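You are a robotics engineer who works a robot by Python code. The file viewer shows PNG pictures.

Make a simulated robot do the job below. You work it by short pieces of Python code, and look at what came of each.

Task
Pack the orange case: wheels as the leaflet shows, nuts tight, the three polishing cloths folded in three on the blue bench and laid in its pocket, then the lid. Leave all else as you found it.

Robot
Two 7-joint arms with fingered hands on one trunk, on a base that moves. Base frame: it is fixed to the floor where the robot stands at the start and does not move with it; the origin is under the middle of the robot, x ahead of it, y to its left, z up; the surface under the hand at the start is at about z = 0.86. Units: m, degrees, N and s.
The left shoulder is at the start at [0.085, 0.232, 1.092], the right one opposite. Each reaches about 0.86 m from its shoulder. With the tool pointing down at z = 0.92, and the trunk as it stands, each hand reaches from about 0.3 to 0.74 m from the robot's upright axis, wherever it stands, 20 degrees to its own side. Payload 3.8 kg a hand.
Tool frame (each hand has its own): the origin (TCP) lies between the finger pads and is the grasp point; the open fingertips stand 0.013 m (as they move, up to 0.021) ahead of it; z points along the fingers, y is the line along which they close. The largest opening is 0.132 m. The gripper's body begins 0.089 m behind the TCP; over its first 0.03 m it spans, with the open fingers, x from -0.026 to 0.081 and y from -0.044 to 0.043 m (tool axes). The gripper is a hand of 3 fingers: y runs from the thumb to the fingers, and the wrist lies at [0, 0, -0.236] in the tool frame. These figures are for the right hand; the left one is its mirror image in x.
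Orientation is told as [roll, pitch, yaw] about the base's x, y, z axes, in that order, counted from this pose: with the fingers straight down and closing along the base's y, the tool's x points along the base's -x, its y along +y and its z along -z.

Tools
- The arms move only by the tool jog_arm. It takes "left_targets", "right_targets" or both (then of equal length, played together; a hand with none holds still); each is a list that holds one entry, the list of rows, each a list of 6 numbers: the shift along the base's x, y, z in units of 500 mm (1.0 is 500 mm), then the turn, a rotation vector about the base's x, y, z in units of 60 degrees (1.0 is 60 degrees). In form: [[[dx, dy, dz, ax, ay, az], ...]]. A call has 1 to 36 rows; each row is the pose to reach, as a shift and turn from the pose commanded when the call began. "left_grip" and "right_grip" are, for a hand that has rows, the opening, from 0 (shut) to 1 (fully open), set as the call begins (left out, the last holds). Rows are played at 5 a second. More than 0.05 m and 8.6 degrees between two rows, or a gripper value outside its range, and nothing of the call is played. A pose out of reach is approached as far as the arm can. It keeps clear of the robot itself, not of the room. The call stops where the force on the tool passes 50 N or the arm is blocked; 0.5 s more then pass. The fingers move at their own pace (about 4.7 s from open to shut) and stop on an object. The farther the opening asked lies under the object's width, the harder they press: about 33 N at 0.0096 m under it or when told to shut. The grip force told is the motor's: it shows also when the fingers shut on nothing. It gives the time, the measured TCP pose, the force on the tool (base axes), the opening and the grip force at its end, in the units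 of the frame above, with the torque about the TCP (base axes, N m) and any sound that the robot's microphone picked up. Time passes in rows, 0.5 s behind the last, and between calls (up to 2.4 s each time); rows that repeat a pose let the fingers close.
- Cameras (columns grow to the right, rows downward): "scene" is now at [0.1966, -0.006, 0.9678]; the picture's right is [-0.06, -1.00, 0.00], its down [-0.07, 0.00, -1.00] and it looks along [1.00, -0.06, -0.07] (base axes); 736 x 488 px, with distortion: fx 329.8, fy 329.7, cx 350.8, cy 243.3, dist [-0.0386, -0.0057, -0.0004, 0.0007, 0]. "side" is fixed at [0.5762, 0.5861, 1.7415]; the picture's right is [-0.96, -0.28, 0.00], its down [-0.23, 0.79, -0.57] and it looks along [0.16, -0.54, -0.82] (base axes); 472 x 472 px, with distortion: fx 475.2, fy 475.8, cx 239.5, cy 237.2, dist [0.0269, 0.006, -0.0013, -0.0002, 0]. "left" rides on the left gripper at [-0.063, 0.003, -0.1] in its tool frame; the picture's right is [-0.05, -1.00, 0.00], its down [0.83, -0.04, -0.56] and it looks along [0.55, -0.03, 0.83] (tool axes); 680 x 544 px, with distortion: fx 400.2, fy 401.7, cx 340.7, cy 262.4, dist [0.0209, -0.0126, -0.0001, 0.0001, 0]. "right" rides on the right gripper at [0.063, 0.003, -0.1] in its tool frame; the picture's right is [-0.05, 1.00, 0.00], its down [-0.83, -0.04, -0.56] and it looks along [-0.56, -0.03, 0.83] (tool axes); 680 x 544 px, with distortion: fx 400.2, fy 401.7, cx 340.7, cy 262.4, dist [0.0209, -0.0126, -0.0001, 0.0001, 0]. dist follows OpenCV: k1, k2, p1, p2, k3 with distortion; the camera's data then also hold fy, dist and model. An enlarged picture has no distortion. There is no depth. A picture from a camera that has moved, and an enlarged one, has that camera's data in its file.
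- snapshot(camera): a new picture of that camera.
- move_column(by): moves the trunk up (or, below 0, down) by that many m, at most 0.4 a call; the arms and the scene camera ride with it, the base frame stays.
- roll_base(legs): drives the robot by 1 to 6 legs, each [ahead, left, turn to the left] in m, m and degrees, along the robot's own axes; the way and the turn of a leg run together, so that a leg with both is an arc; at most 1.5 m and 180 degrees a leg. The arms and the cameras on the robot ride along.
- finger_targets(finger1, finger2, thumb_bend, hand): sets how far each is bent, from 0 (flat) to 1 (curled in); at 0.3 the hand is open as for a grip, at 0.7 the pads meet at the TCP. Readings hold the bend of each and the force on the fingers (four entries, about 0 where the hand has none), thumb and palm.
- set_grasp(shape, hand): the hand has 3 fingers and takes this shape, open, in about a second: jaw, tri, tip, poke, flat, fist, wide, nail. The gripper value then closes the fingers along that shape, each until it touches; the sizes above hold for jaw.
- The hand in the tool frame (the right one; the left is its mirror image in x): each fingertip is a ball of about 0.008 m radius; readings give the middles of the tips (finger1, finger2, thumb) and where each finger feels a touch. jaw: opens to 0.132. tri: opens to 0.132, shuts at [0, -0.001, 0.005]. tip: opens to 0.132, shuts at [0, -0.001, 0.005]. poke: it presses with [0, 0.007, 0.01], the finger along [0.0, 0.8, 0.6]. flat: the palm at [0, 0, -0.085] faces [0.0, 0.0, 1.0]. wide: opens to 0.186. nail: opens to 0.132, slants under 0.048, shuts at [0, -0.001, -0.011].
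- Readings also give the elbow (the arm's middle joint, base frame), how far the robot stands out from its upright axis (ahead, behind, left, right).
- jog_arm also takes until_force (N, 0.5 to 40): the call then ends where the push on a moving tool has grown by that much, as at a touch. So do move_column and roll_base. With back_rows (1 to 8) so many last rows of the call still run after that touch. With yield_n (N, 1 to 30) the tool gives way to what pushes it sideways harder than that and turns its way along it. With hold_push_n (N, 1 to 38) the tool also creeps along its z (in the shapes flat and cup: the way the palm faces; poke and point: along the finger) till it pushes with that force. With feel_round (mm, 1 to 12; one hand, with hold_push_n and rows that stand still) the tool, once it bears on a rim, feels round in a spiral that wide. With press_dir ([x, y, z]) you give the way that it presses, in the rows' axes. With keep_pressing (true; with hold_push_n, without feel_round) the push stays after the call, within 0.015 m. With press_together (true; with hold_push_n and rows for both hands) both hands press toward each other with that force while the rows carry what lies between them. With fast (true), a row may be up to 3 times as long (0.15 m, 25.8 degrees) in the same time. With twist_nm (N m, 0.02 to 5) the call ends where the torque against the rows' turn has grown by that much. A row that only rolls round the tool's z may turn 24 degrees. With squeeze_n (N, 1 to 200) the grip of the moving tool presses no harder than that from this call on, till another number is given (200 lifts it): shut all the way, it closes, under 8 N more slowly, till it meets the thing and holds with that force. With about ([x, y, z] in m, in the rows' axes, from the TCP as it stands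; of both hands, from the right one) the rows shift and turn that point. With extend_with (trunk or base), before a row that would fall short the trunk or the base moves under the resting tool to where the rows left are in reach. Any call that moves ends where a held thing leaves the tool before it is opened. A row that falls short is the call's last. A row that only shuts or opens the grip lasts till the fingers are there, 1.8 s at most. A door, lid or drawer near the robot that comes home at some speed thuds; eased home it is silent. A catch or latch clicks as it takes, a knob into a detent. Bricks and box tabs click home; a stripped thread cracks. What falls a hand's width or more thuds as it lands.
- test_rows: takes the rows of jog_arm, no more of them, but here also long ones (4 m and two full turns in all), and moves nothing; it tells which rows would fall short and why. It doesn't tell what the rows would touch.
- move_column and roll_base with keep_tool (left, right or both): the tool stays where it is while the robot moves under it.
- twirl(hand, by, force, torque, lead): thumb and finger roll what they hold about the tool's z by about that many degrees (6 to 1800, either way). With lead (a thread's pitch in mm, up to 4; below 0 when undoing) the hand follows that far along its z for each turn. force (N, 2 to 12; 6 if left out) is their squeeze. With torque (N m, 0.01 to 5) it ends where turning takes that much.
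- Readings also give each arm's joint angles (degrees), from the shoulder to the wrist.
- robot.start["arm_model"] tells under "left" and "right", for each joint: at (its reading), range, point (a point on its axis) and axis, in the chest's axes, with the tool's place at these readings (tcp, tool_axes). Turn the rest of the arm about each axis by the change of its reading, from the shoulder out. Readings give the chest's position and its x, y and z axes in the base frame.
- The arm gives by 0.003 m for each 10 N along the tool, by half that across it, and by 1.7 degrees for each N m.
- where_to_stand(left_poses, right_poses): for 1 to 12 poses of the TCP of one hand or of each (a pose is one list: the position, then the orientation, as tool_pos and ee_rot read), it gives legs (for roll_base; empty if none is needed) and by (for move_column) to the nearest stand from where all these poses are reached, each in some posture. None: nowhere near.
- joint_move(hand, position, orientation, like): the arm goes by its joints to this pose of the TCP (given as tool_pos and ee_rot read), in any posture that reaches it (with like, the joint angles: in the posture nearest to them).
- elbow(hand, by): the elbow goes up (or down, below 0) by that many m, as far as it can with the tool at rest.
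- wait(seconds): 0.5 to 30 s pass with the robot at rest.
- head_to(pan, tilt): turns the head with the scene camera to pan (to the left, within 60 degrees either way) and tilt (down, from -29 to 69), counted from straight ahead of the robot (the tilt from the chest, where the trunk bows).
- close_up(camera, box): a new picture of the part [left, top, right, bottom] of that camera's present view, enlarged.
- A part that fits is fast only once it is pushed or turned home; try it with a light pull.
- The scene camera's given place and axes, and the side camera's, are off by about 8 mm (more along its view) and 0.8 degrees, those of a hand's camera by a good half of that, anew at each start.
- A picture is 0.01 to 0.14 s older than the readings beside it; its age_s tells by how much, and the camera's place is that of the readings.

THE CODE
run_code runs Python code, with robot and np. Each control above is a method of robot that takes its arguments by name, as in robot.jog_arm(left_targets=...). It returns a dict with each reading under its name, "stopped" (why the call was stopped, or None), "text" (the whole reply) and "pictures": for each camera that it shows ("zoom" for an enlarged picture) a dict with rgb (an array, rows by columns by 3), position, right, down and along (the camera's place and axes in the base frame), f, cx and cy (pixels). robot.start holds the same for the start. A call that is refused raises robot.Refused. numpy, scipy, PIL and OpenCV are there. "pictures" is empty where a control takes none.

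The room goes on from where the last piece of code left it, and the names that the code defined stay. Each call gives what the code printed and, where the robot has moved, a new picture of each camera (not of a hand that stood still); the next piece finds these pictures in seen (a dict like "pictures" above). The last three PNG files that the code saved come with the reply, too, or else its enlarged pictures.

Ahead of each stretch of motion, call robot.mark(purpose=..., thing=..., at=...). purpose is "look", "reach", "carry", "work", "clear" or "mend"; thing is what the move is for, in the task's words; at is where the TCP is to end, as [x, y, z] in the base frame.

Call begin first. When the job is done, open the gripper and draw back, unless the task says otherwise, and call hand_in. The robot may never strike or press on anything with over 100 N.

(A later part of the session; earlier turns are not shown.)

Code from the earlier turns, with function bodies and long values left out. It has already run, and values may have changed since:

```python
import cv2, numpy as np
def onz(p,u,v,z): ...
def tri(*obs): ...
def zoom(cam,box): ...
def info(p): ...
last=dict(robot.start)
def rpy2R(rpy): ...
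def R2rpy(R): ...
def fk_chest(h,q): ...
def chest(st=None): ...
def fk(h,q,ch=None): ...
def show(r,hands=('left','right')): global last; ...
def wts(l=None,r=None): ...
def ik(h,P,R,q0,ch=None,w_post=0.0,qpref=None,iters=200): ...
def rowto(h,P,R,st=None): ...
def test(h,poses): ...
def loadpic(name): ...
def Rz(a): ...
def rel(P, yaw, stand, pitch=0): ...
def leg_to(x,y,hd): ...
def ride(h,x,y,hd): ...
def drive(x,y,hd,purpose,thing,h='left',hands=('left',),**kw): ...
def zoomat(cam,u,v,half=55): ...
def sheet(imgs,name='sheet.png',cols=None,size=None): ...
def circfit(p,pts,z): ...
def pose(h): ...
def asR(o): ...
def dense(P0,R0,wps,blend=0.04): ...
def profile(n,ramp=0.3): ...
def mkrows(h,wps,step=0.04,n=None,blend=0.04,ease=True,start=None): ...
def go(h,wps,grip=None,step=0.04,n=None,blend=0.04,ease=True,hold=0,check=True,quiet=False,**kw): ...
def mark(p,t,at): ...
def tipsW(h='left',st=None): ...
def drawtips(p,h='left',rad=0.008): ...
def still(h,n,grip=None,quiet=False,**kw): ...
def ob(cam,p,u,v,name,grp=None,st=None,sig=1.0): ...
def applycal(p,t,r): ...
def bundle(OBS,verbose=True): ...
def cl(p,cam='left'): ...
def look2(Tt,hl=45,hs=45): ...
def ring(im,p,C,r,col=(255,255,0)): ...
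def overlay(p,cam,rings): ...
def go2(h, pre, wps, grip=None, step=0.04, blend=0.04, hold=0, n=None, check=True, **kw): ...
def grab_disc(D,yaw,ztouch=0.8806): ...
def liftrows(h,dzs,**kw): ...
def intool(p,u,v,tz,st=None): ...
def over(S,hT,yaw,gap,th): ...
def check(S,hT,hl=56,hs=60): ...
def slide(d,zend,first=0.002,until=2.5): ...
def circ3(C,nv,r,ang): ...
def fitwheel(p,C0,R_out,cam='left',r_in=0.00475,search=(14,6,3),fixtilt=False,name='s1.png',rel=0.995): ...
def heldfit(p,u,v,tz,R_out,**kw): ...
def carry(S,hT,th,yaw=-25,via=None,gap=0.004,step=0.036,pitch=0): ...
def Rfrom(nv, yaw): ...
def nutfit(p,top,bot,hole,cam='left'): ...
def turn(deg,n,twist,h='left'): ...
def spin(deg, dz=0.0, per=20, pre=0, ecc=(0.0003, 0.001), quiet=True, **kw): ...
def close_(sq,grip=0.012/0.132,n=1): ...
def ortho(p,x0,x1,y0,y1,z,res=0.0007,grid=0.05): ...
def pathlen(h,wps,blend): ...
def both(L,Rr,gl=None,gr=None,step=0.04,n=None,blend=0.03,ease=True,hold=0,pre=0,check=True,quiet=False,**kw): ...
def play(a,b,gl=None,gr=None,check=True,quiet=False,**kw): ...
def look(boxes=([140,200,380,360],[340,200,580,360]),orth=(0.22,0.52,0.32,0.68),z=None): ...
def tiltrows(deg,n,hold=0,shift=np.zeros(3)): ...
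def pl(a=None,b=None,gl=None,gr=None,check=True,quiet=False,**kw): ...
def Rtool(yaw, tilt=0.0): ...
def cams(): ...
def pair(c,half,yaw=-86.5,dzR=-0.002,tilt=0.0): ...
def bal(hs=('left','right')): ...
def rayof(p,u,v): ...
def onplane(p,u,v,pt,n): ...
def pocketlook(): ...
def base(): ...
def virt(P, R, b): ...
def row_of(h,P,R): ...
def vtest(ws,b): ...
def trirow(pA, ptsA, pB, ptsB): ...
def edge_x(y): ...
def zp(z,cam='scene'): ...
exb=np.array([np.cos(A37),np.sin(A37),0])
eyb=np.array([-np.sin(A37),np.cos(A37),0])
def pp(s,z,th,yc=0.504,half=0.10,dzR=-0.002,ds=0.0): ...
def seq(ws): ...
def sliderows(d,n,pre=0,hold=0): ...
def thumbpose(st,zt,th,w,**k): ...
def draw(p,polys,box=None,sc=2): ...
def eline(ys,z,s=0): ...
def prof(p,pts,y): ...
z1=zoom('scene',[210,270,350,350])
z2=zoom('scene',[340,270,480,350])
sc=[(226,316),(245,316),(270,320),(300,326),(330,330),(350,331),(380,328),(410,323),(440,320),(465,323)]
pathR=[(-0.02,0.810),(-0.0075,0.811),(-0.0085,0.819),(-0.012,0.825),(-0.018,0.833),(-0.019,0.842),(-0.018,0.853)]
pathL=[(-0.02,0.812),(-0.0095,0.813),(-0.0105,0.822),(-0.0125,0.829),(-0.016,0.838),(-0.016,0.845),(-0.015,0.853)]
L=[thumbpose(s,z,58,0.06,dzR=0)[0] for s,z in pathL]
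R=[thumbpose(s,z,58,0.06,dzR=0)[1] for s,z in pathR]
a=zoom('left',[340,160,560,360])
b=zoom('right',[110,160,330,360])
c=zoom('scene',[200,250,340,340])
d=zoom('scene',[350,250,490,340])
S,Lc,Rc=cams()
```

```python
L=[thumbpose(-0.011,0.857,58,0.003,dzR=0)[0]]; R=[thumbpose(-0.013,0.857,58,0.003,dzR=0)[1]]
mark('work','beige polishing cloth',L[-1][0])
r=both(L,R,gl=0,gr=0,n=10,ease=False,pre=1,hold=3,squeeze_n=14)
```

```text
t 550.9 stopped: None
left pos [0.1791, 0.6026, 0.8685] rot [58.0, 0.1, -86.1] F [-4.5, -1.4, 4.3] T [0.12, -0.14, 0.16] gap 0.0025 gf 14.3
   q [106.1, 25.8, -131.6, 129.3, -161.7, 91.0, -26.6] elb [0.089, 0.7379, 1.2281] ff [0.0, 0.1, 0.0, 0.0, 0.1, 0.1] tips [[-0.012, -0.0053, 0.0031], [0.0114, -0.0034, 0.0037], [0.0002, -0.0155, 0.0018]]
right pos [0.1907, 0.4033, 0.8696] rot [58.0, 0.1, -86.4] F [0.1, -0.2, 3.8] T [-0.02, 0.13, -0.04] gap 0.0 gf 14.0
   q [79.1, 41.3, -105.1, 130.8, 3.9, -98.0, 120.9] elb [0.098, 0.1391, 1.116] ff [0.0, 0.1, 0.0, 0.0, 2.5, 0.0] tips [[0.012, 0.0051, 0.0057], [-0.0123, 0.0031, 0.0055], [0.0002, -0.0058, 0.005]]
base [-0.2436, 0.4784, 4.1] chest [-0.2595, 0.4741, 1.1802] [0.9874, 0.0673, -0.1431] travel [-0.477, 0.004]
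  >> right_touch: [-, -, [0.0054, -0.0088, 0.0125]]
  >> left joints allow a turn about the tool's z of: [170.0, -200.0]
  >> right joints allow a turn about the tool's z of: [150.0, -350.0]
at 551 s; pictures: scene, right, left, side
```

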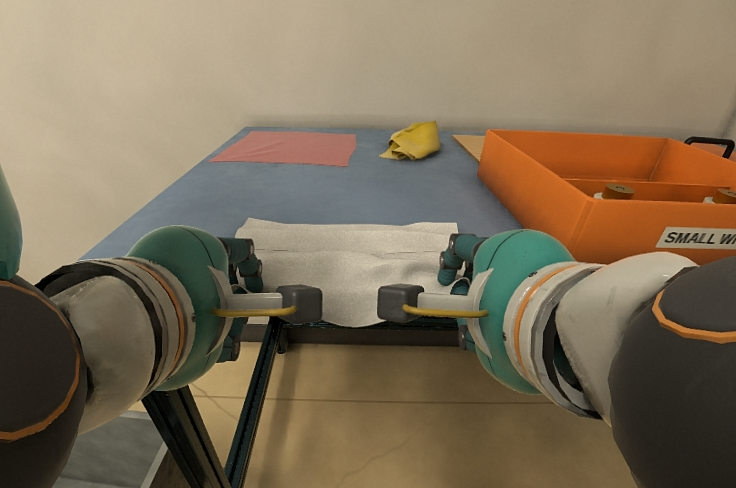

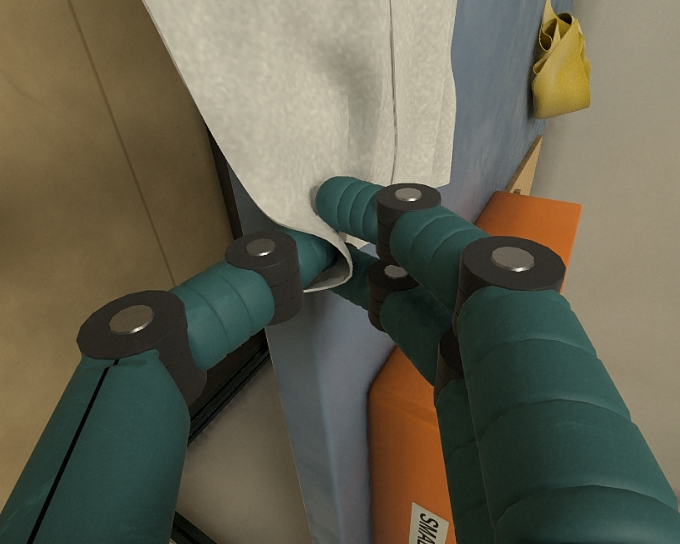

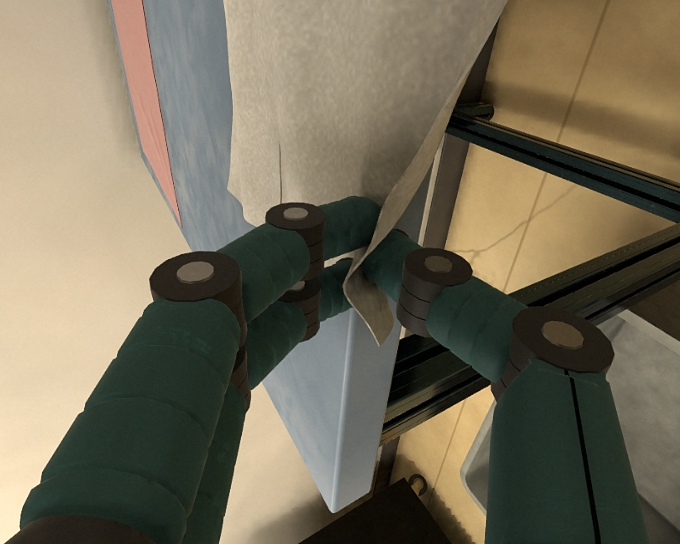

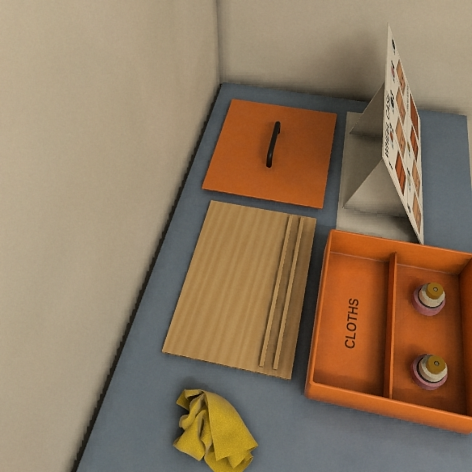

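```python
ws=[pp(-0.006,0.884,53,dzR=0),pp(0.018,0.904,36,half=0.101,dzR=0),pp(0.048,0.913,14,half=0.102,dzR=-0.001),pp(0.062,0.911,4,half=0.102)]
mark('work','beige polishing cloth',ws[-1][0][0])
r=both(*seq(ws),step=0.022,blend=0.015,hold=1)
```

```text
t 555.1 stopped: None
left pos [0.2502, 0.6093, 0.9099] rot [3.8, -0.3, -86.2] F [-0.4, -0.3, 0.6] T [0.05, -0.07, 0.03] gap 0.0022 gf 14.2
   q [114.0, 41.3, -115.9, 89.7, -68.8, 54.6, -120.0] elb [0.0629, 0.801, 1.2989] ff [0.0, 0.1, 0.0, 0.0, 0.1, 0.0] tips [[-0.012, -0.0053, 0.0031], [0.0114, -0.0034, 0.0037], [0.0002, -0.0155, 0.0018]]
right pos [0.2627, 0.406, 0.9076] rot [4.1, -0.1, -86.3] F [0.1, 0.1, 0.4] T [-0.02, 0.02, -0.02] gap 0.0 gf 13.9
   q [94.3, 45.5, -86.7, 90.8, 90.3, -74.6, 65.2] elb [0.1088, 0.1478, 1.2121] ff [0.0, 0.1, 0.0, 0.1, 0.1, 0.0] tips [[0.012, 0.0051, 0.0057], [-0.0119, 0.0031, 0.0074], [0.0, -0.0055, 0.0043]]
base [-0.2436, 0.4784, 4.1] chest [-0.2591, 0.4741, 1.1801] [0.9873, 0.0673, -0.1437] travel [-0.477, 0.004]
  >> left joints allow a turn about the tool's z of: [50.0, -310.0]
  >> right joints allow a turn about the tool's z of: [100.0, -230.0]
at 555 s; pictures: scene, right, left, side
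```

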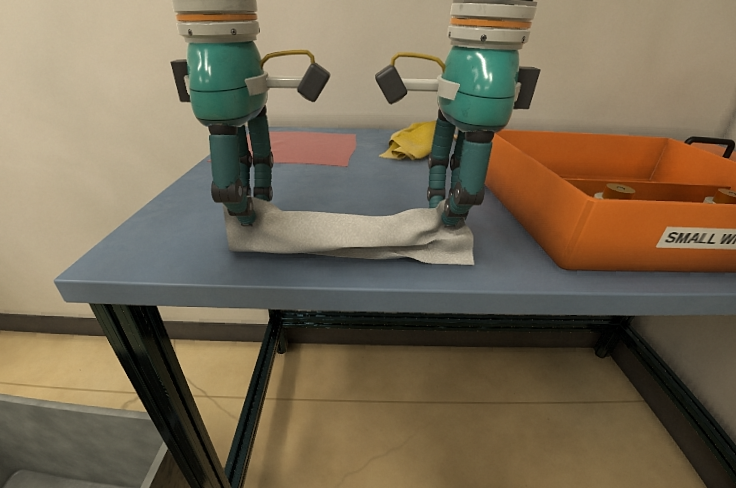

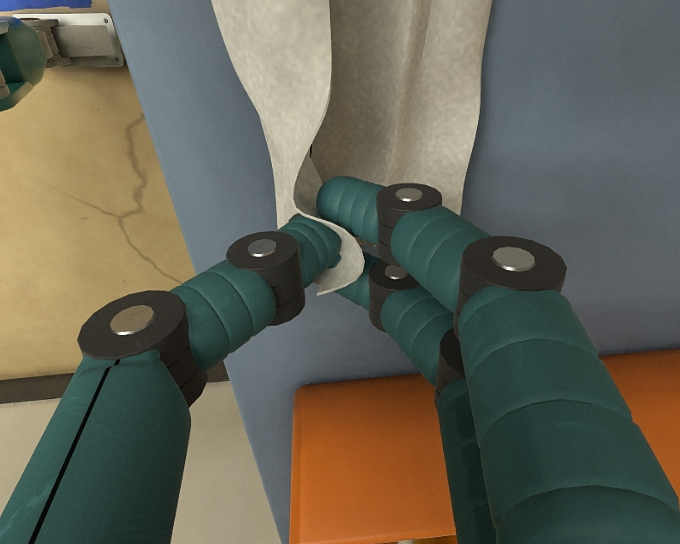

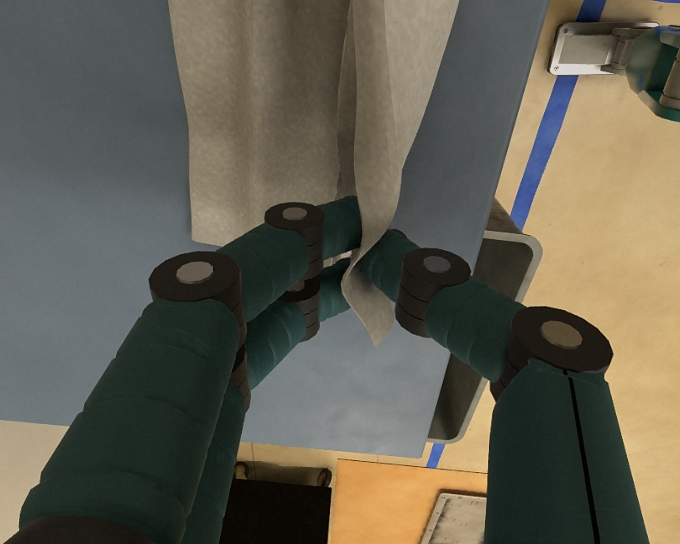

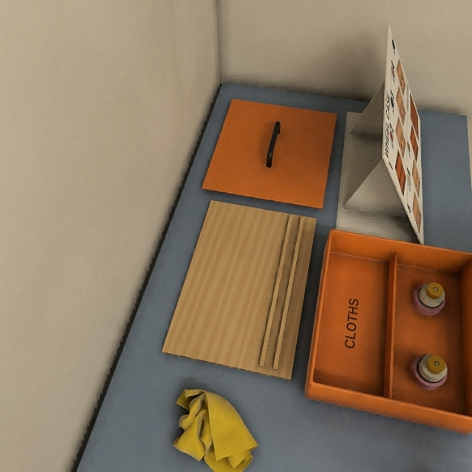

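```python
S,Lc,Rc=cams()
def sof(X): return (np.array(X)-[edge_x(X[1]),X[1],0])@exb
def sy(p,pts,z):
    return [(round(float(sof(onz(p,u,v,z))),3),round(float(onz(p,u,v,z)[1]),3)) for u,v in pts]
print('far L',sy(Lc,[(192,240),(188,150),(170,10)],0.864))
print('far R',sy(Rc,[(463,210),(480,110),(491,5)],0.864))
print('F1 edge L',sy(Lc,[(338,190),(345,60)],0.864))
print('F1 edge R',sy(Rc,[(311,150)],0.864))
print('near base scene',sy(S,[(229,251),(280,253),(340,258),(400,259),(440,264),(473,265)],0.859))
z1=zoom('scene',[200,180,360,290]); z2=zoom('scene',[340,180,500,290]); z3=zoom('left',[160,0,480,260]); z4=zoom('right',[190,0,510,260])
sheet([z1,z2,z3,z4],'a_sheet.png',cols=2)
```

```text
far L [(0.129, 0.639), (0.124, 0.598), (0.122, 0.552)]
far R [(0.118, 0.396), (0.119, 0.435), (0.118, 0.466)]
F1 edge L [(0.064, 0.607), (0.064, 0.559)]
F1 edge R [(0.058, 0.421)]
near base scene [(0.057, 0.638), (0.055, 0.582), (0.047, 0.516), (0.047, 0.451), (0.039, 0.41), (0.037, 0.375)]
at 555 s; pictures: a_sheet.png
```

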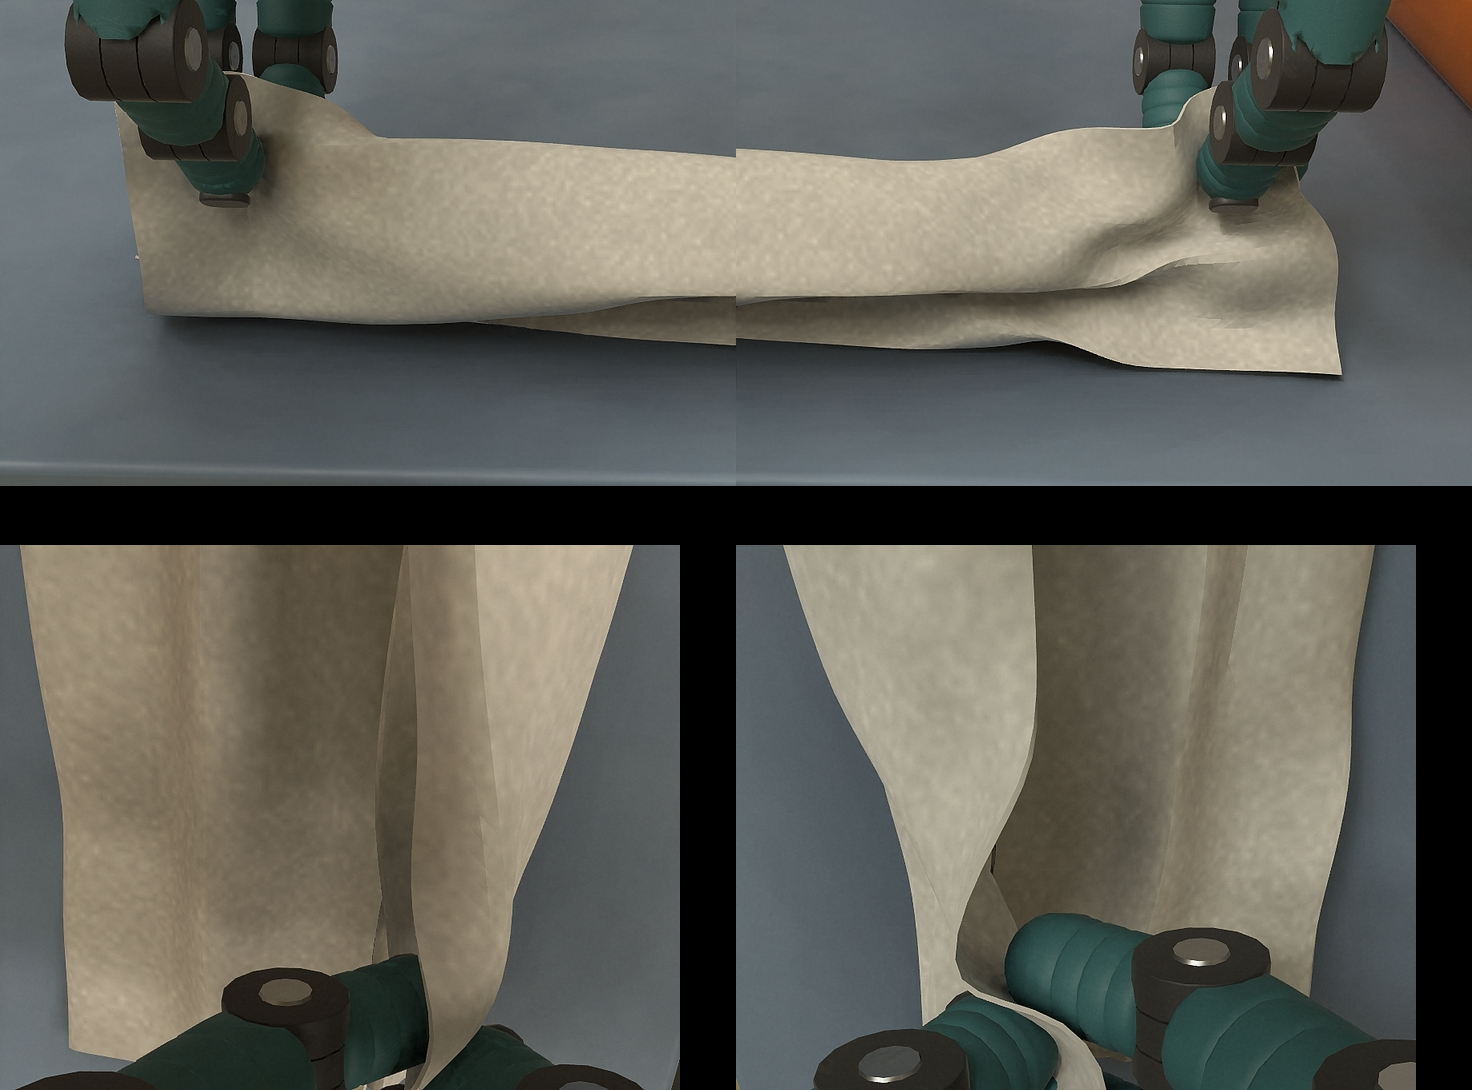

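```python
ws=[pp(0.085,0.902,-9,half=0.102),pp(0.104,0.885,-20,half=0.102)]
mark('work','beige polishing cloth',ws[-1][0][0])
r=both(*seq(ws),step=0.016,blend=0.015,hold=1)
z1=zoom('scene',[200,180,360,290]); z2=zoom('scene',[340,180,500,290]); sheet([z1,z2],'a_sheet.png',cols=2)
```

```text
t 558.0 stopped: None
left pos [0.2924, 0.6129, 0.8853] rot [-19.9, -0.2, -86.5] F [0.9, 0.2, 0.0] T [-0.02, 0.11, 0.03] gap 0.0022 gf 14.0
   q [97.1, 16.2, -107.2, 24.2, -51.0, 93.3, -157.6] elb [0.0901, 0.693, 1.17] ff [0.1, 0.0, 0.0, 0.1, 0.0, 0.0] tips [[-0.012, -0.0053, 0.0031], [0.0114, -0.0034, 0.0037], [0.0003, -0.0134, 0.0014]]
right pos [0.3053, 0.4092, 0.8831] rot [-20.2, 0.3, -86.1] F [0.0, 0.0, 0.4] T [-0.02, -0.03, 0.0] gap 0.0 gf 13.4
   q [92.2, 17.1, -83.8, 24.7, 106.2, -98.0, 25.1] elb [0.1162, 0.2964, 1.1538] ff [0.1, 0.0, 0.0, 0.1, 0.0, 0.0] tips [[0.012, 0.0051, 0.0057], [-0.0119, 0.0031, 0.0074], [0.0, -0.0055, 0.0043]]
base [-0.2436, 0.4784, 4.1] chest [-0.2592, 0.4743, 1.1802] [0.9874, 0.0673, -0.1435] travel [-0.477, 0.004]
  >> left joints allow a turn about the tool's z of: [10.0, -330.0]
  >> right joints allow a turn about the tool's z of: [150.0, -200.0]
at 558 s; pictures: scene, right, left, side, a_sheet.png
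```

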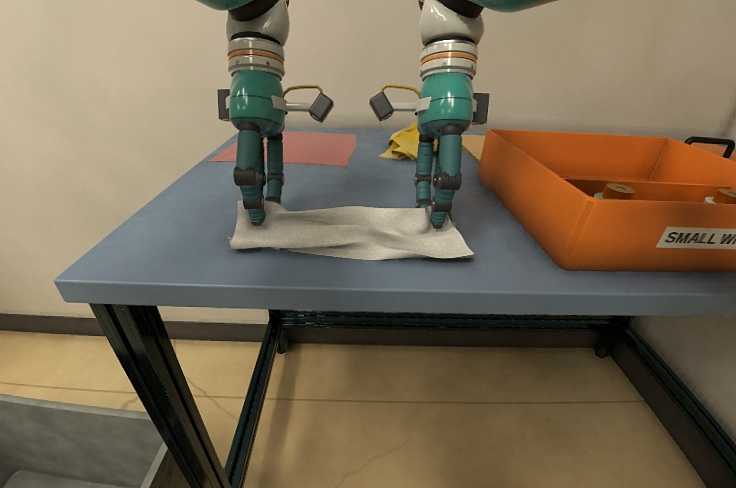

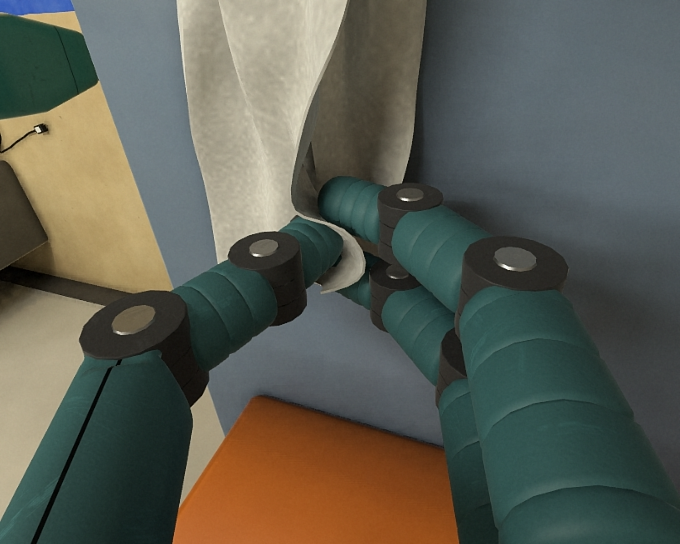

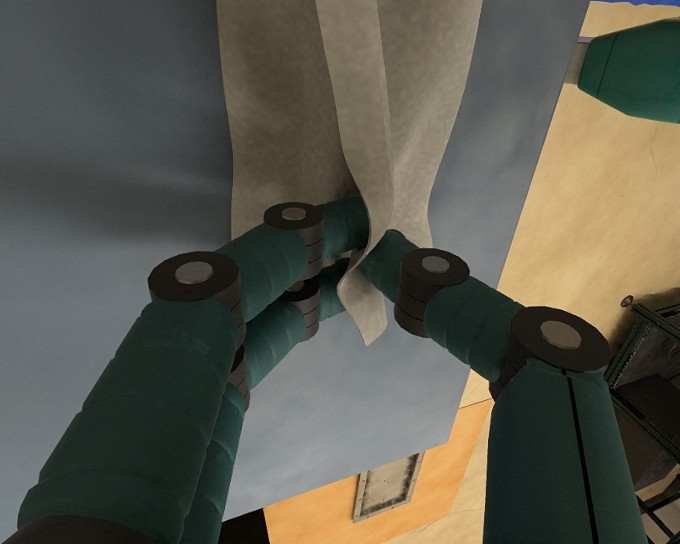

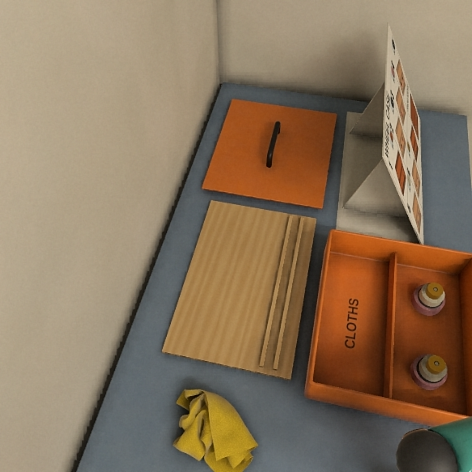

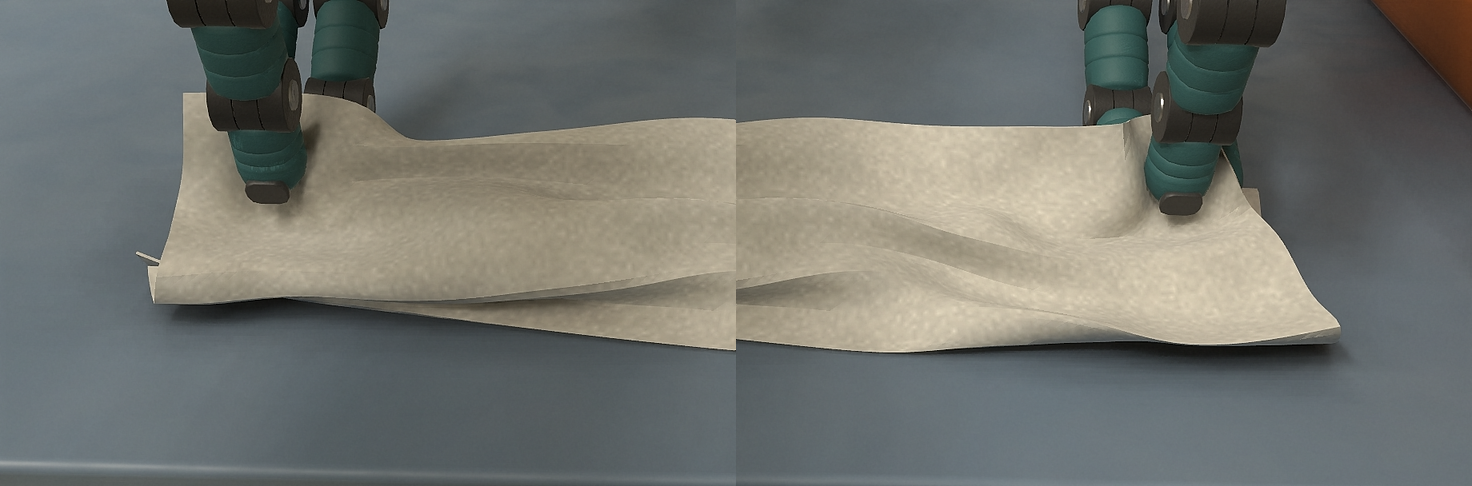

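```python
ws=[pp(0.118,0.885,-11,half=0.102),pp(0.138,0.8845,-2,half=0.102),pp(0.140,0.91,0,half=0.102)]
mark('clear','beige polishing cloth',ws[-1][0][0])
r=both(*seq(ws),gl=0.03/0.132,gr=0.03/0.132,step=0.012,blend=0.005,pre=5,hold=1)
z1=zoom('scene',[200,180,360,290]); z2=zoom('scene',[340,180,500,290]); sheet([z1,z2],'a_sheet.png',cols=2)
```

```text
t 563.0 stopped: None
left pos [0.3276, 0.6151, 0.9101] rot [-0.1, 0.2, -86.3] F [0.2, -0.4, 0.7] T [0.08, 0.02, 0.02] gap 0.0288 gf 0.1
   q [107.1, 30.7, -112.1, 57.9, -58.1, 67.2, -141.1] elb [0.085, 0.7547, 1.2478] ff [0.0, 0.0, 0.0, 0.0, 0.0, 0.0] tips [[-0.0114, 0.0227, 0.0051], [0.0126, 0.023, 0.0061], [-0.0002, -0.0236, 0.0044]]
right pos [0.3408, 0.4114, 0.9082] rot [-0.1, 0.0, -86.7] F [0.3, 0.1, 0.5] T [-0.02, 0.05, -0.03] gap 0.0315 gf 0.0
   q [94.9, 33.2, -85.8, 58.5, 98.1, -79.5, 44.4] elb [0.1219, 0.214, 1.1951] ff [0.1, 0.0, 0.0, 0.0, 0.1, 0.0] tips [[0.0119, 0.0229, 0.0051], [-0.0121, 0.0227, 0.0054], [-0.0002, -0.024, 0.004]]
base [-0.2436, 0.4784, 4.1] chest [-0.2592, 0.4742, 1.1802] [0.9874, 0.0673, -0.1435] travel [-0.477, 0.004]
  >> left joints allow a turn about the tool's z of: [30.0, -330.0]
  >> right joints allow a turn about the tool's z of: [130.0, -210.0]
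at 563 s; pictures: scene, right, left, side, a_sheet.png
```

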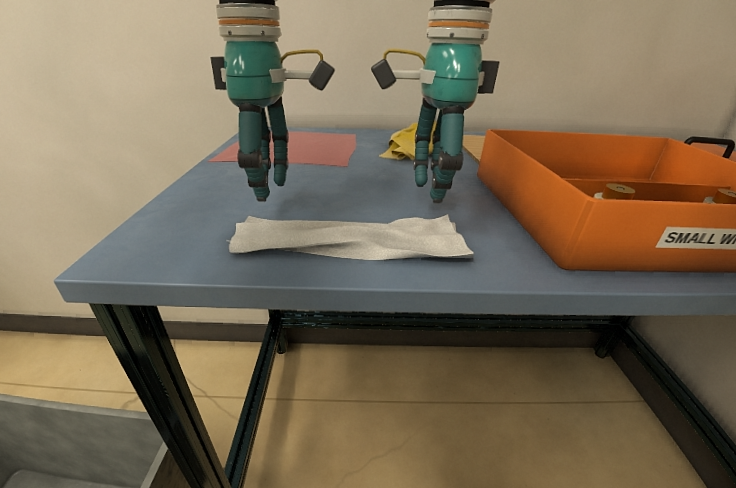

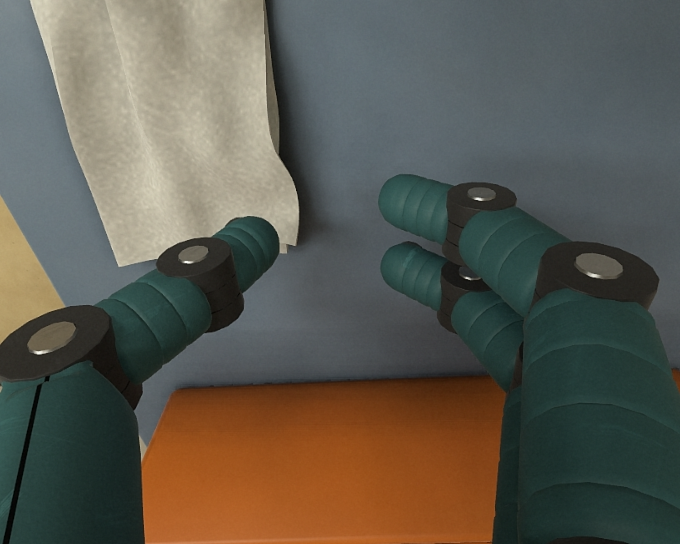

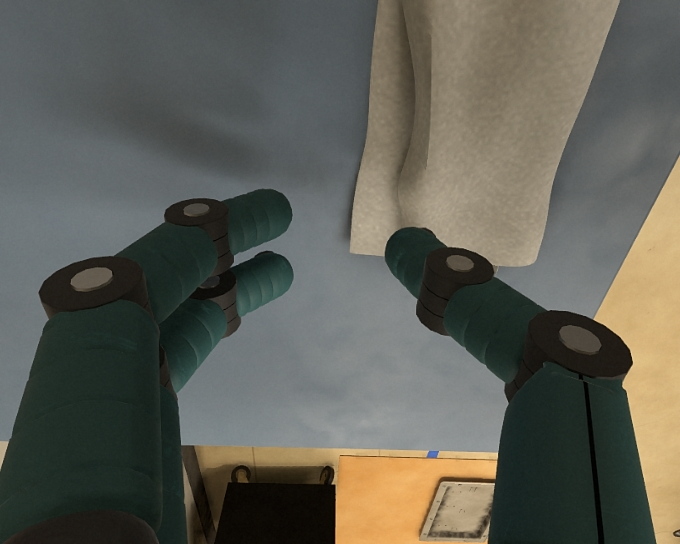

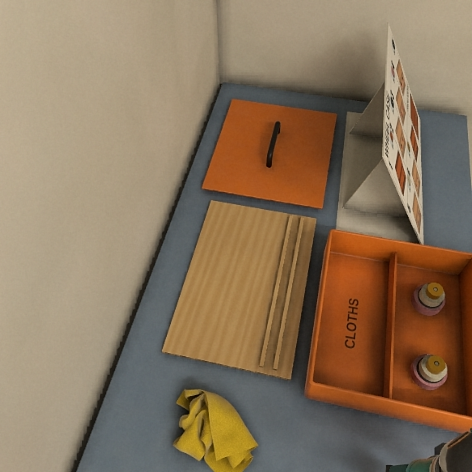

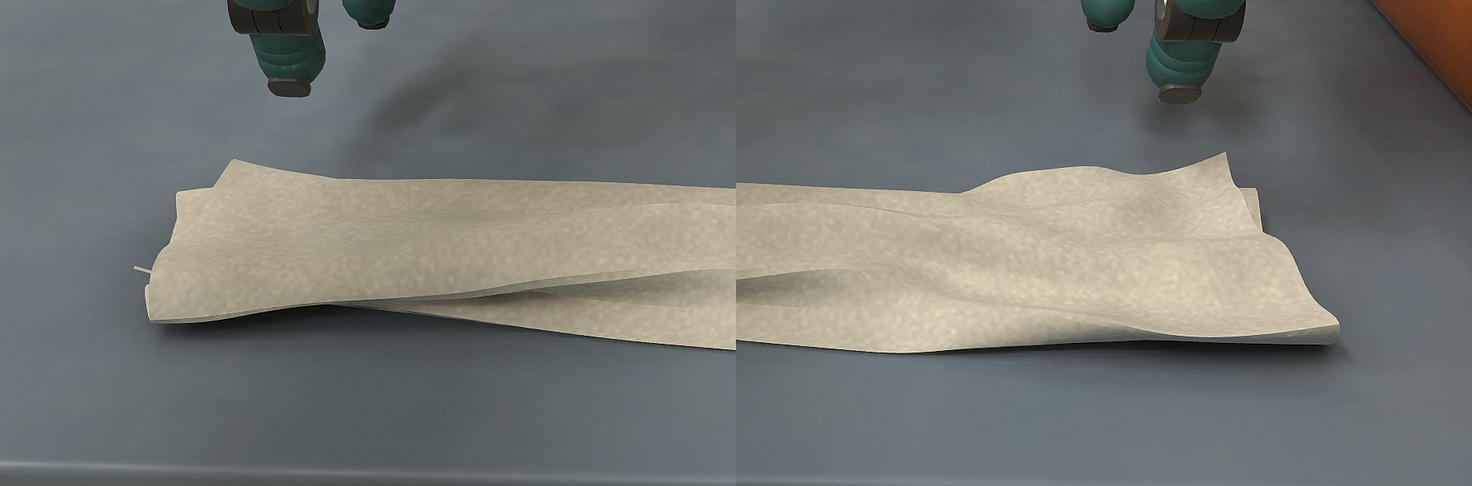

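```python
S,Lc,Rc=cams()
print('far L',sy(Lc,[(351,252),(366,140),(378,5)],0.864))
print('F2 edge L',sy(Lc,[(400,200),(415,100),(403,5)],0.872))
print('near L',sy(Lc,[(535,264),(556,170),(590,80),(618,5)],0.866))
print('far R',sy(Rc,[(297,243),(280,150),(268,5)],0.866))
print('near R',sy(Rc,[(119,266),(70,130),(32,5)],0.864))
print('near scene',sy(S,[(230,253),(270,249),(300,252),(340,257),(375,260),(420,258),(473,258)],0.860))
a=ortho(Lc,0.2,0.36,0.52,0.68,0.866,0.00025); b=ortho(Rc,0.2,0.36,0.34,0.50,0.866,0.00025)
sheet([a,b],'a_sheet.png')
```

```text
far L [(0.131, 0.641), (0.128, 0.591), (0.128, 0.549)]
F2 edge L [(0.114, 0.61), (0.114, 0.574), (0.121, 0.548)]
near L [(0.049, 0.637), (0.054, 0.594), (0.053, 0.562), (0.053, 0.541)]
far R [(0.123, 0.387), (0.122, 0.427), (0.125, 0.471)]
near R [(0.044, 0.374), (0.048, 0.432), (0.052, 0.47)]
near scene [(0.052, 0.635), (0.061, 0.594), (0.056, 0.56), (0.047, 0.516), (0.043, 0.478), (0.048, 0.43), (0.049, 0.372)]
at 563 s; pictures: a_sheet.png
```

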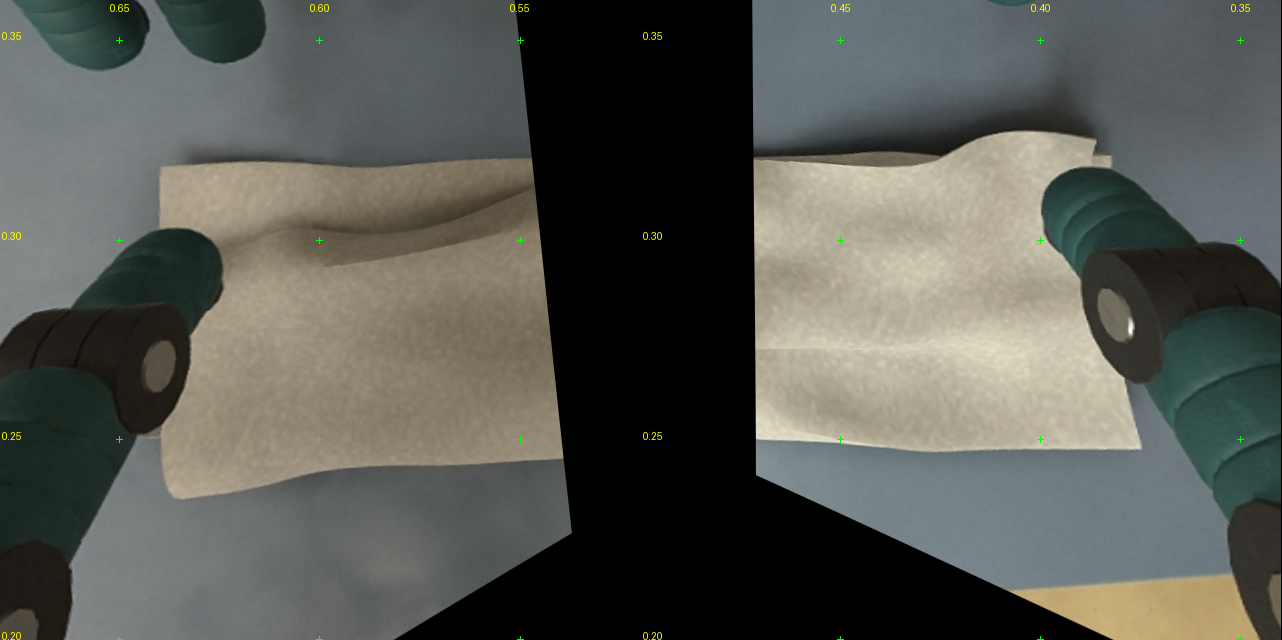

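```python
ws=[pp(0.105,0.908,0,ds=0.002),pp(0.0895,0.898,0,ds=0.0035),pp(0.0895,0.887,0,ds=0.0035)]
mark('reach','beige polishing cloth',ws[-1][0][0])
r=both(*seq(ws),step=0.02,blend=0.01,hold=1,quiet=True)
F0={h:np.array(last[h+'_wrist_force']) for h in ('left','right')}; T0={h:np.array(last[h+'_torque']) for h in ('left','right')}
mark('work','beige polishing cloth',pp(0.027,0.877,0)[0][0])
r=pl(sliderows(-exb*0.066,10,pre=7,hold=1),sliderows(-exb*0.059,10,pre=7,hold=1),hold_push_n=4.5)
bal()
```

```text
stopped None [0.2809, 0.6101, 0.8868] [0.2868, 0.4096, 0.8846] [-0.2, -0.4, 1.0] [0.2, 0.2, 0.5]
t 568.5 stopped: None
left pos [0.2155, 0.6053, 0.8724] rot [0.3, 0.0, -86.2] F [0.5, -0.2, 3.4] T [0.05, -0.02, 0.01] gap 0.03 gf 0.1
   q [111.8, 39.8, -118.0, 93.3, -69.5, 51.6, -116.7] elb [0.068, 0.7981, 1.2849] ff [0.1, 0.1, 0.1, 0.2, 0.2, 0.0] tips [[-0.0114, 0.0227, 0.0051], [0.0119, 0.0232, 0.006], [-0.0002, -0.0236, 0.0044]]
right pos [0.2296, 0.4059, 0.8704] rot [0.4, 0.2, -86.2] F [1.2, 0.1, 4.7] T [-0.08, -0.05, -0.01] gap 0.03 gf 0.1
   q [91.5, 45.0, -89.0, 93.9, 90.3, -72.3, 67.6] elb [0.109, 0.146, 1.1949] ff [0.1, 0.0, 0.1, 0.0, 0.1, 0.0] tips [[0.0119, 0.0229, 0.0051], [-0.0119, 0.0229, 0.006], [0.0004, -0.0252, 0.0035]]
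base [-0.2436, 0.4784, 4.1] chest [-0.2594, 0.4742, 1.1802] [0.9874, 0.0673, -0.1432] travel [-0.477, 0.004]
  >> left joints allow a turn about the tool's z of: [60.0, -310.0]
  >> right joints allow a turn about the tool's z of: [100.0, -240.0]
left Fz 2.4 cop along y -0.0121 (half span 0.0232) share fingers 0.24 cop x -0.0044
right Fz 4.2 cop along y 0.0181 (half span 0.0241) share fingers 0.88 cop x -0.0081
at 569 s; pictures: scene, right, left, side
```

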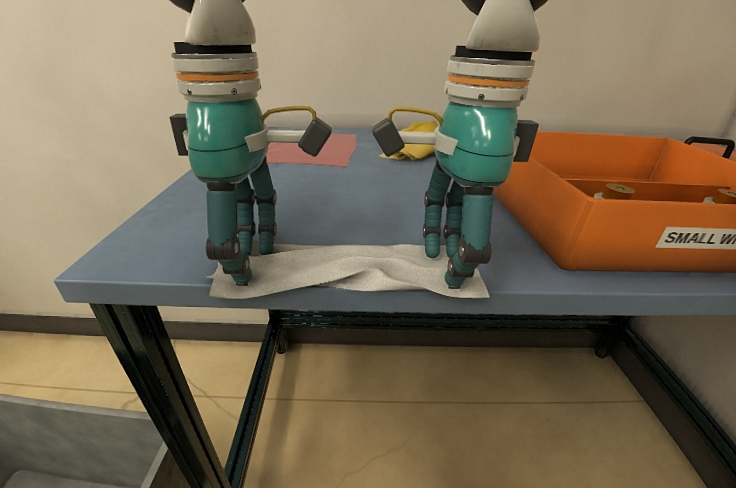

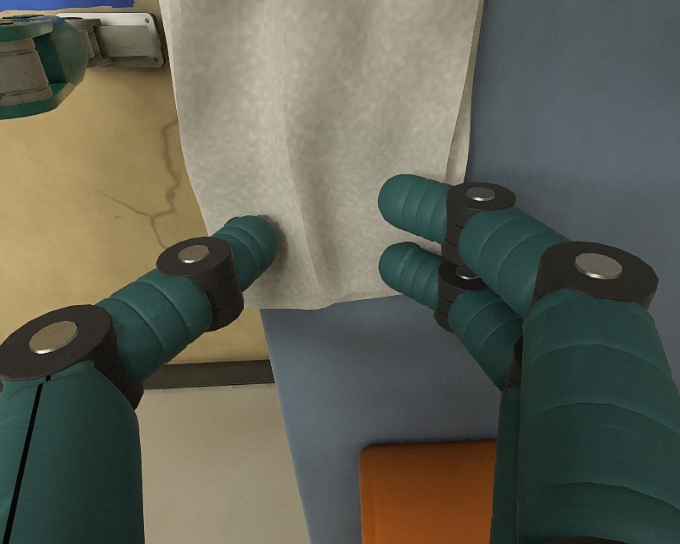

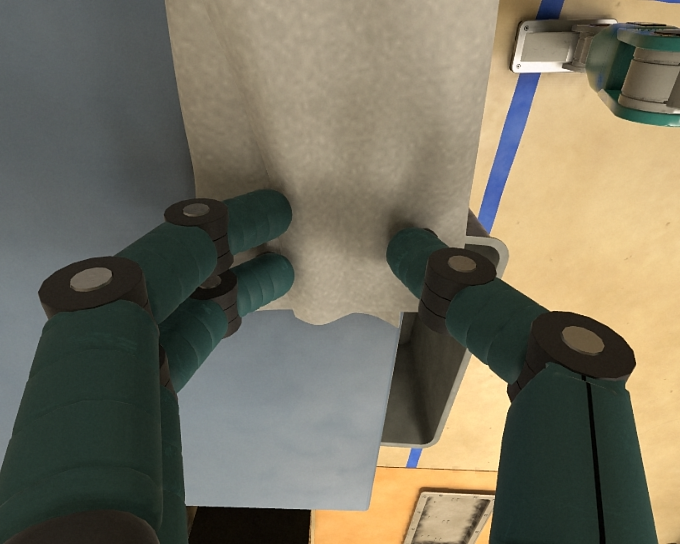

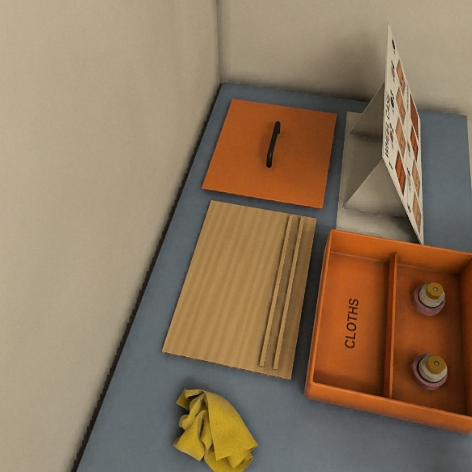

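```python
S,Lc,Rc=cams()
print('near L',sy(Lc,[(466,235),(478,140),(497,5)],0.864))
print('far L',sy(Lc,[(197,195),(180,100),(166,5)],0.864))
print('near R',sy(Rc,[(206,228),(180,130),(161,5)],0.864))
print('far R',sy(Rc,[(468,180),(472,90),(483,5)],0.864))
print('bench edge L',sy(Lc,[(398,325),(370,508)],0.856),'R',sy(Rc,[(261,315),(310,540)],0.856))
print('ends',sy(Lc,[(270,309),(400,325)],0.862),sy(Rc,[(260,309),(390,296)],0.862))
def fingerpose(sf,zf,th,w,**k):
    a=np.radians(th); h=w/2+0.0078
    return pp(sf-h*np.cos(a)-0.005*np.sin(a), zf-h*np.sin(a)+0.005*np.cos(a), th, **k)
z1=zoom('scene',[190,210,360,320]); z2=zoom('scene',[340,210,510,320]); sheet([z1,z2],'a_sheet.png',cols=2)
```

```text
near L [(-0.016, 0.597), (-0.012, 0.567), (-0.009, 0.535)]
far L [(0.07, 0.593), (0.07, 0.565), (0.07, 0.544)]
near R [(-0.009, 0.409), (-0.009, 0.438), (-0.006, 0.466)]
far R [(0.069, 0.425), (0.067, 0.449), (0.067, 0.467)]
bench edge L [(-0.0, 0.645), (-0.001, 0.792)] R [(-0.0, 0.367), (0.001, 0.18)]
ends [(0.05, 0.637), (0.001, 0.64)] [(0.001, 0.375), (0.048, 0.381)]
at 569 s; pictures: a_sheet.png
```

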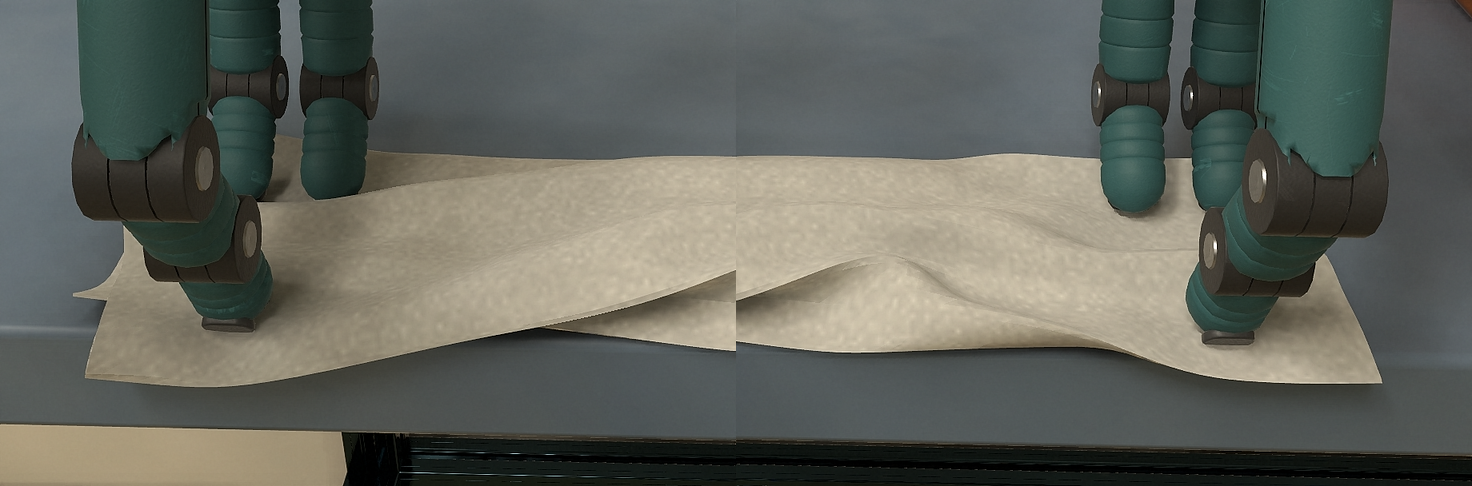

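```python
W=0.046;TH=62
ws=[pp(0.025,0.893,2),pp(-0.002,0.905,22),thumbpose(-0.042,0.86,52,W),thumbpose(-0.040,0.835,TH,W),thumbpose(-0.028,0.830,TH,W),thumbpose(-0.0145,0.829,TH,W)]
mark('reach','beige polishing cloth',ws[-1][0][0])
r=both(*seq(ws),gl=W/0.132,gr=W/0.132,step=0.026,blend=0.01,hold=1)
F0={h:np.array(last[h+'_wrist_force']) for h in ('left','right')}; T0={h:np.array(last[h+'_torque']) for h in ('left','right')}
```

```text
t 572.9 stopped: None
left pos [0.1851, 0.6039, 0.8578] rot [62.1, 0.1, -86.4] F [-4.5, -1.1, 1.4] T [0.06, -0.12, 0.13] gap 0.0467 gf 0.2
   q [105.2, 21.1, -135.8, 126.2, -164.1, 94.0, -21.8] elb [0.0912, 0.716, 1.214] ff [0.0, 0.1, 0.1, 0.0, 0.0, 0.0] tips [[-0.0121, 0.0314, 0.005], [0.0127, 0.0307, 0.0049], [-0.0009, -0.0327, 0.0036]]
right pos [0.1973, 0.4036, 0.8555] rot [61.7, -0.2, -86.5] F [0.0, 0.0, 0.9] T [-0.04, 0.16, -0.04] gap 0.046 gf 0.0
   q [81.6, 37.7, -112.2, 127.0, 0.7, -99.0, 127.2] elb [0.1047, 0.1599, 1.1188] ff [0.0, 0.0, 0.0, 0.0, 0.0, 0.0] tips [[0.0122, 0.0308, 0.0048], [-0.012, 0.0318, 0.005], [-0.0001, -0.0319, 0.0036]]
base [-0.2436, 0.4784, 4.1] chest [-0.259, 0.4742, 1.1801] [0.9873, 0.0673, -0.144] travel [-0.477, 0.004]
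  >> left joints allow a turn about the tool's z of: [170.0, -190.0]
  >> right joints allow a turn about the tool's z of: [140.0, -350.0]
at 573 s; pictures: scene, right, left, side
```

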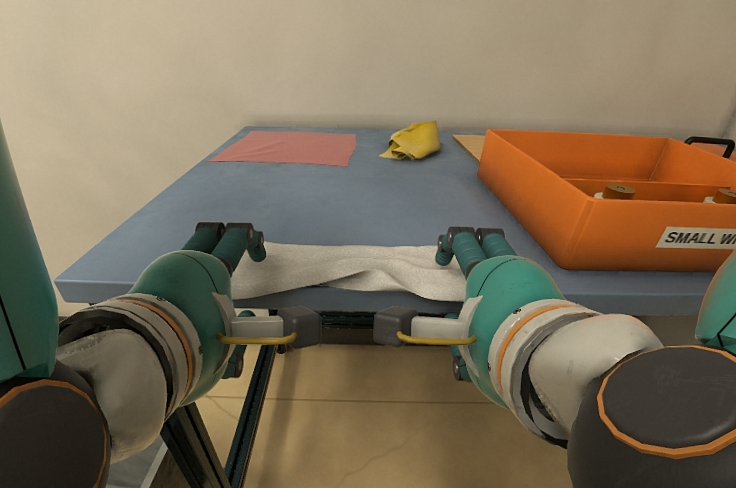

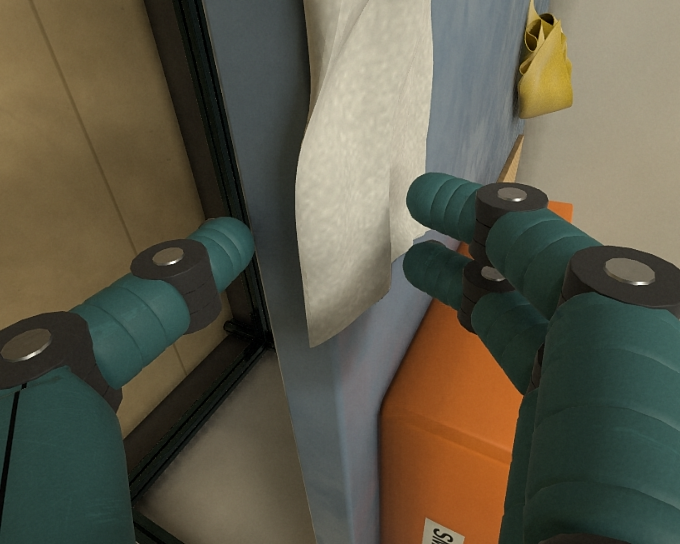

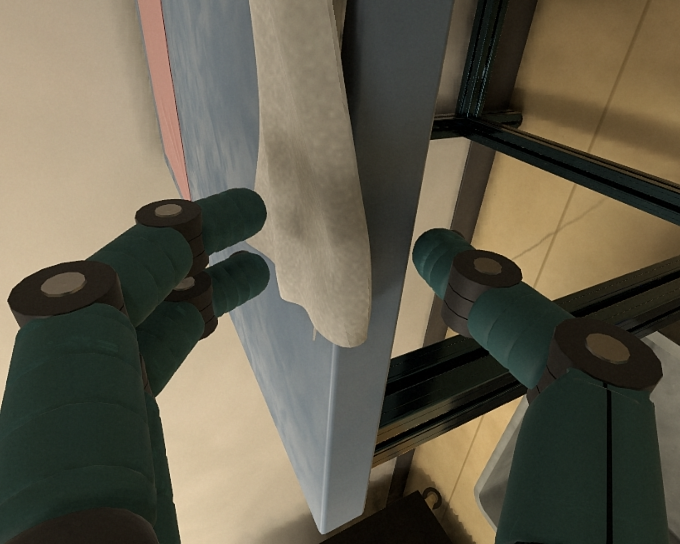

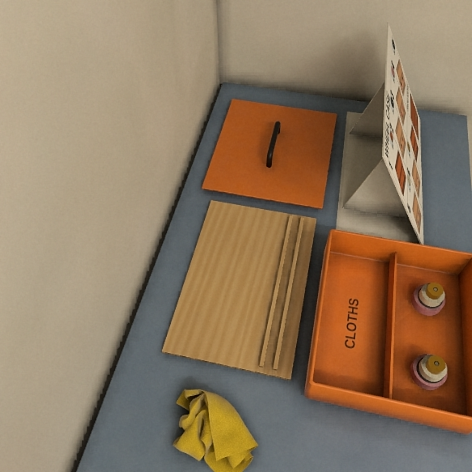

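```python
rows=sliderows([0,0,-0.010],3,hold=5)
mark('work','beige polishing cloth',np.array(last['left_tool_pos'])-[0,0,0.02])
r=pl(rows,rows,hold_push_n=3,press_dir=[0,0,-1])
def tips(h):
    P,R=np.array(last[h+'_tool_pos']),rpy2R(last[h+'_ee_rot'])
    return [(round(float(sof(P+R@t)),4),round(float((P+R@t)[2]),4)) for t in np.array(last[h+'_fingertips'])]
print(tips('left'),tips('right'))
```

```text
t 574.8 stopped: None
left pos [0.1852, 0.6039, 0.8503] rot [62.0, 0.1, -86.5] F [-4.3, -1.0, 1.4] T [0.07, -0.1, 0.14] gap 0.0467 gf 0.0
   q [104.3, 20.6, -136.2, 125.2, -164.6, 93.9, -21.6] elb [0.091, 0.715, 1.2078] ff [0.0, 0.0, 0.0, 0.0, 0.1, 0.0] tips [[-0.0121, 0.0314, 0.005], [0.0127, 0.0307, 0.0049], [-0.0009, -0.0327, 0.0036]]
right pos [0.1966, 0.4039, 0.8456] rot [61.7, -0.1, -86.4] F [0.1, 0.0, 0.8] T [-0.04, 0.14, -0.03] gap 0.046 gf 0.1
   q [80.4, 37.1, -112.6, 125.7, -0.4, -98.5, 127.4] elb [0.1029, 0.161, 1.1108] ff [0.1, 0.1, 0.0, 0.0, 0.0, 0.0] tips [[0.0122, 0.0308, 0.0048], [-0.012, 0.0318, 0.005], [-0.0001, -0.0319, 0.0036]]
base [-0.2436, 0.4784, 4.1] chest [-0.2591, 0.4742, 1.1801] [0.9873, 0.0673, -0.1439] travel [-0.477, 0.004]
  >> left joints allow a turn about the tool's z of: [160.0, -190.0]
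  >> right joints allow a turn about the tool's z of: [140.0, -340.0]
[(0.016, 0.8757), (0.0157, 0.8751), (-0.0153, 0.8197)] [(0.0142, 0.8704), (0.0149, 0.8712), (-0.0166, 0.8158)]
at 575 s; pictures: scene, right, left, side
```

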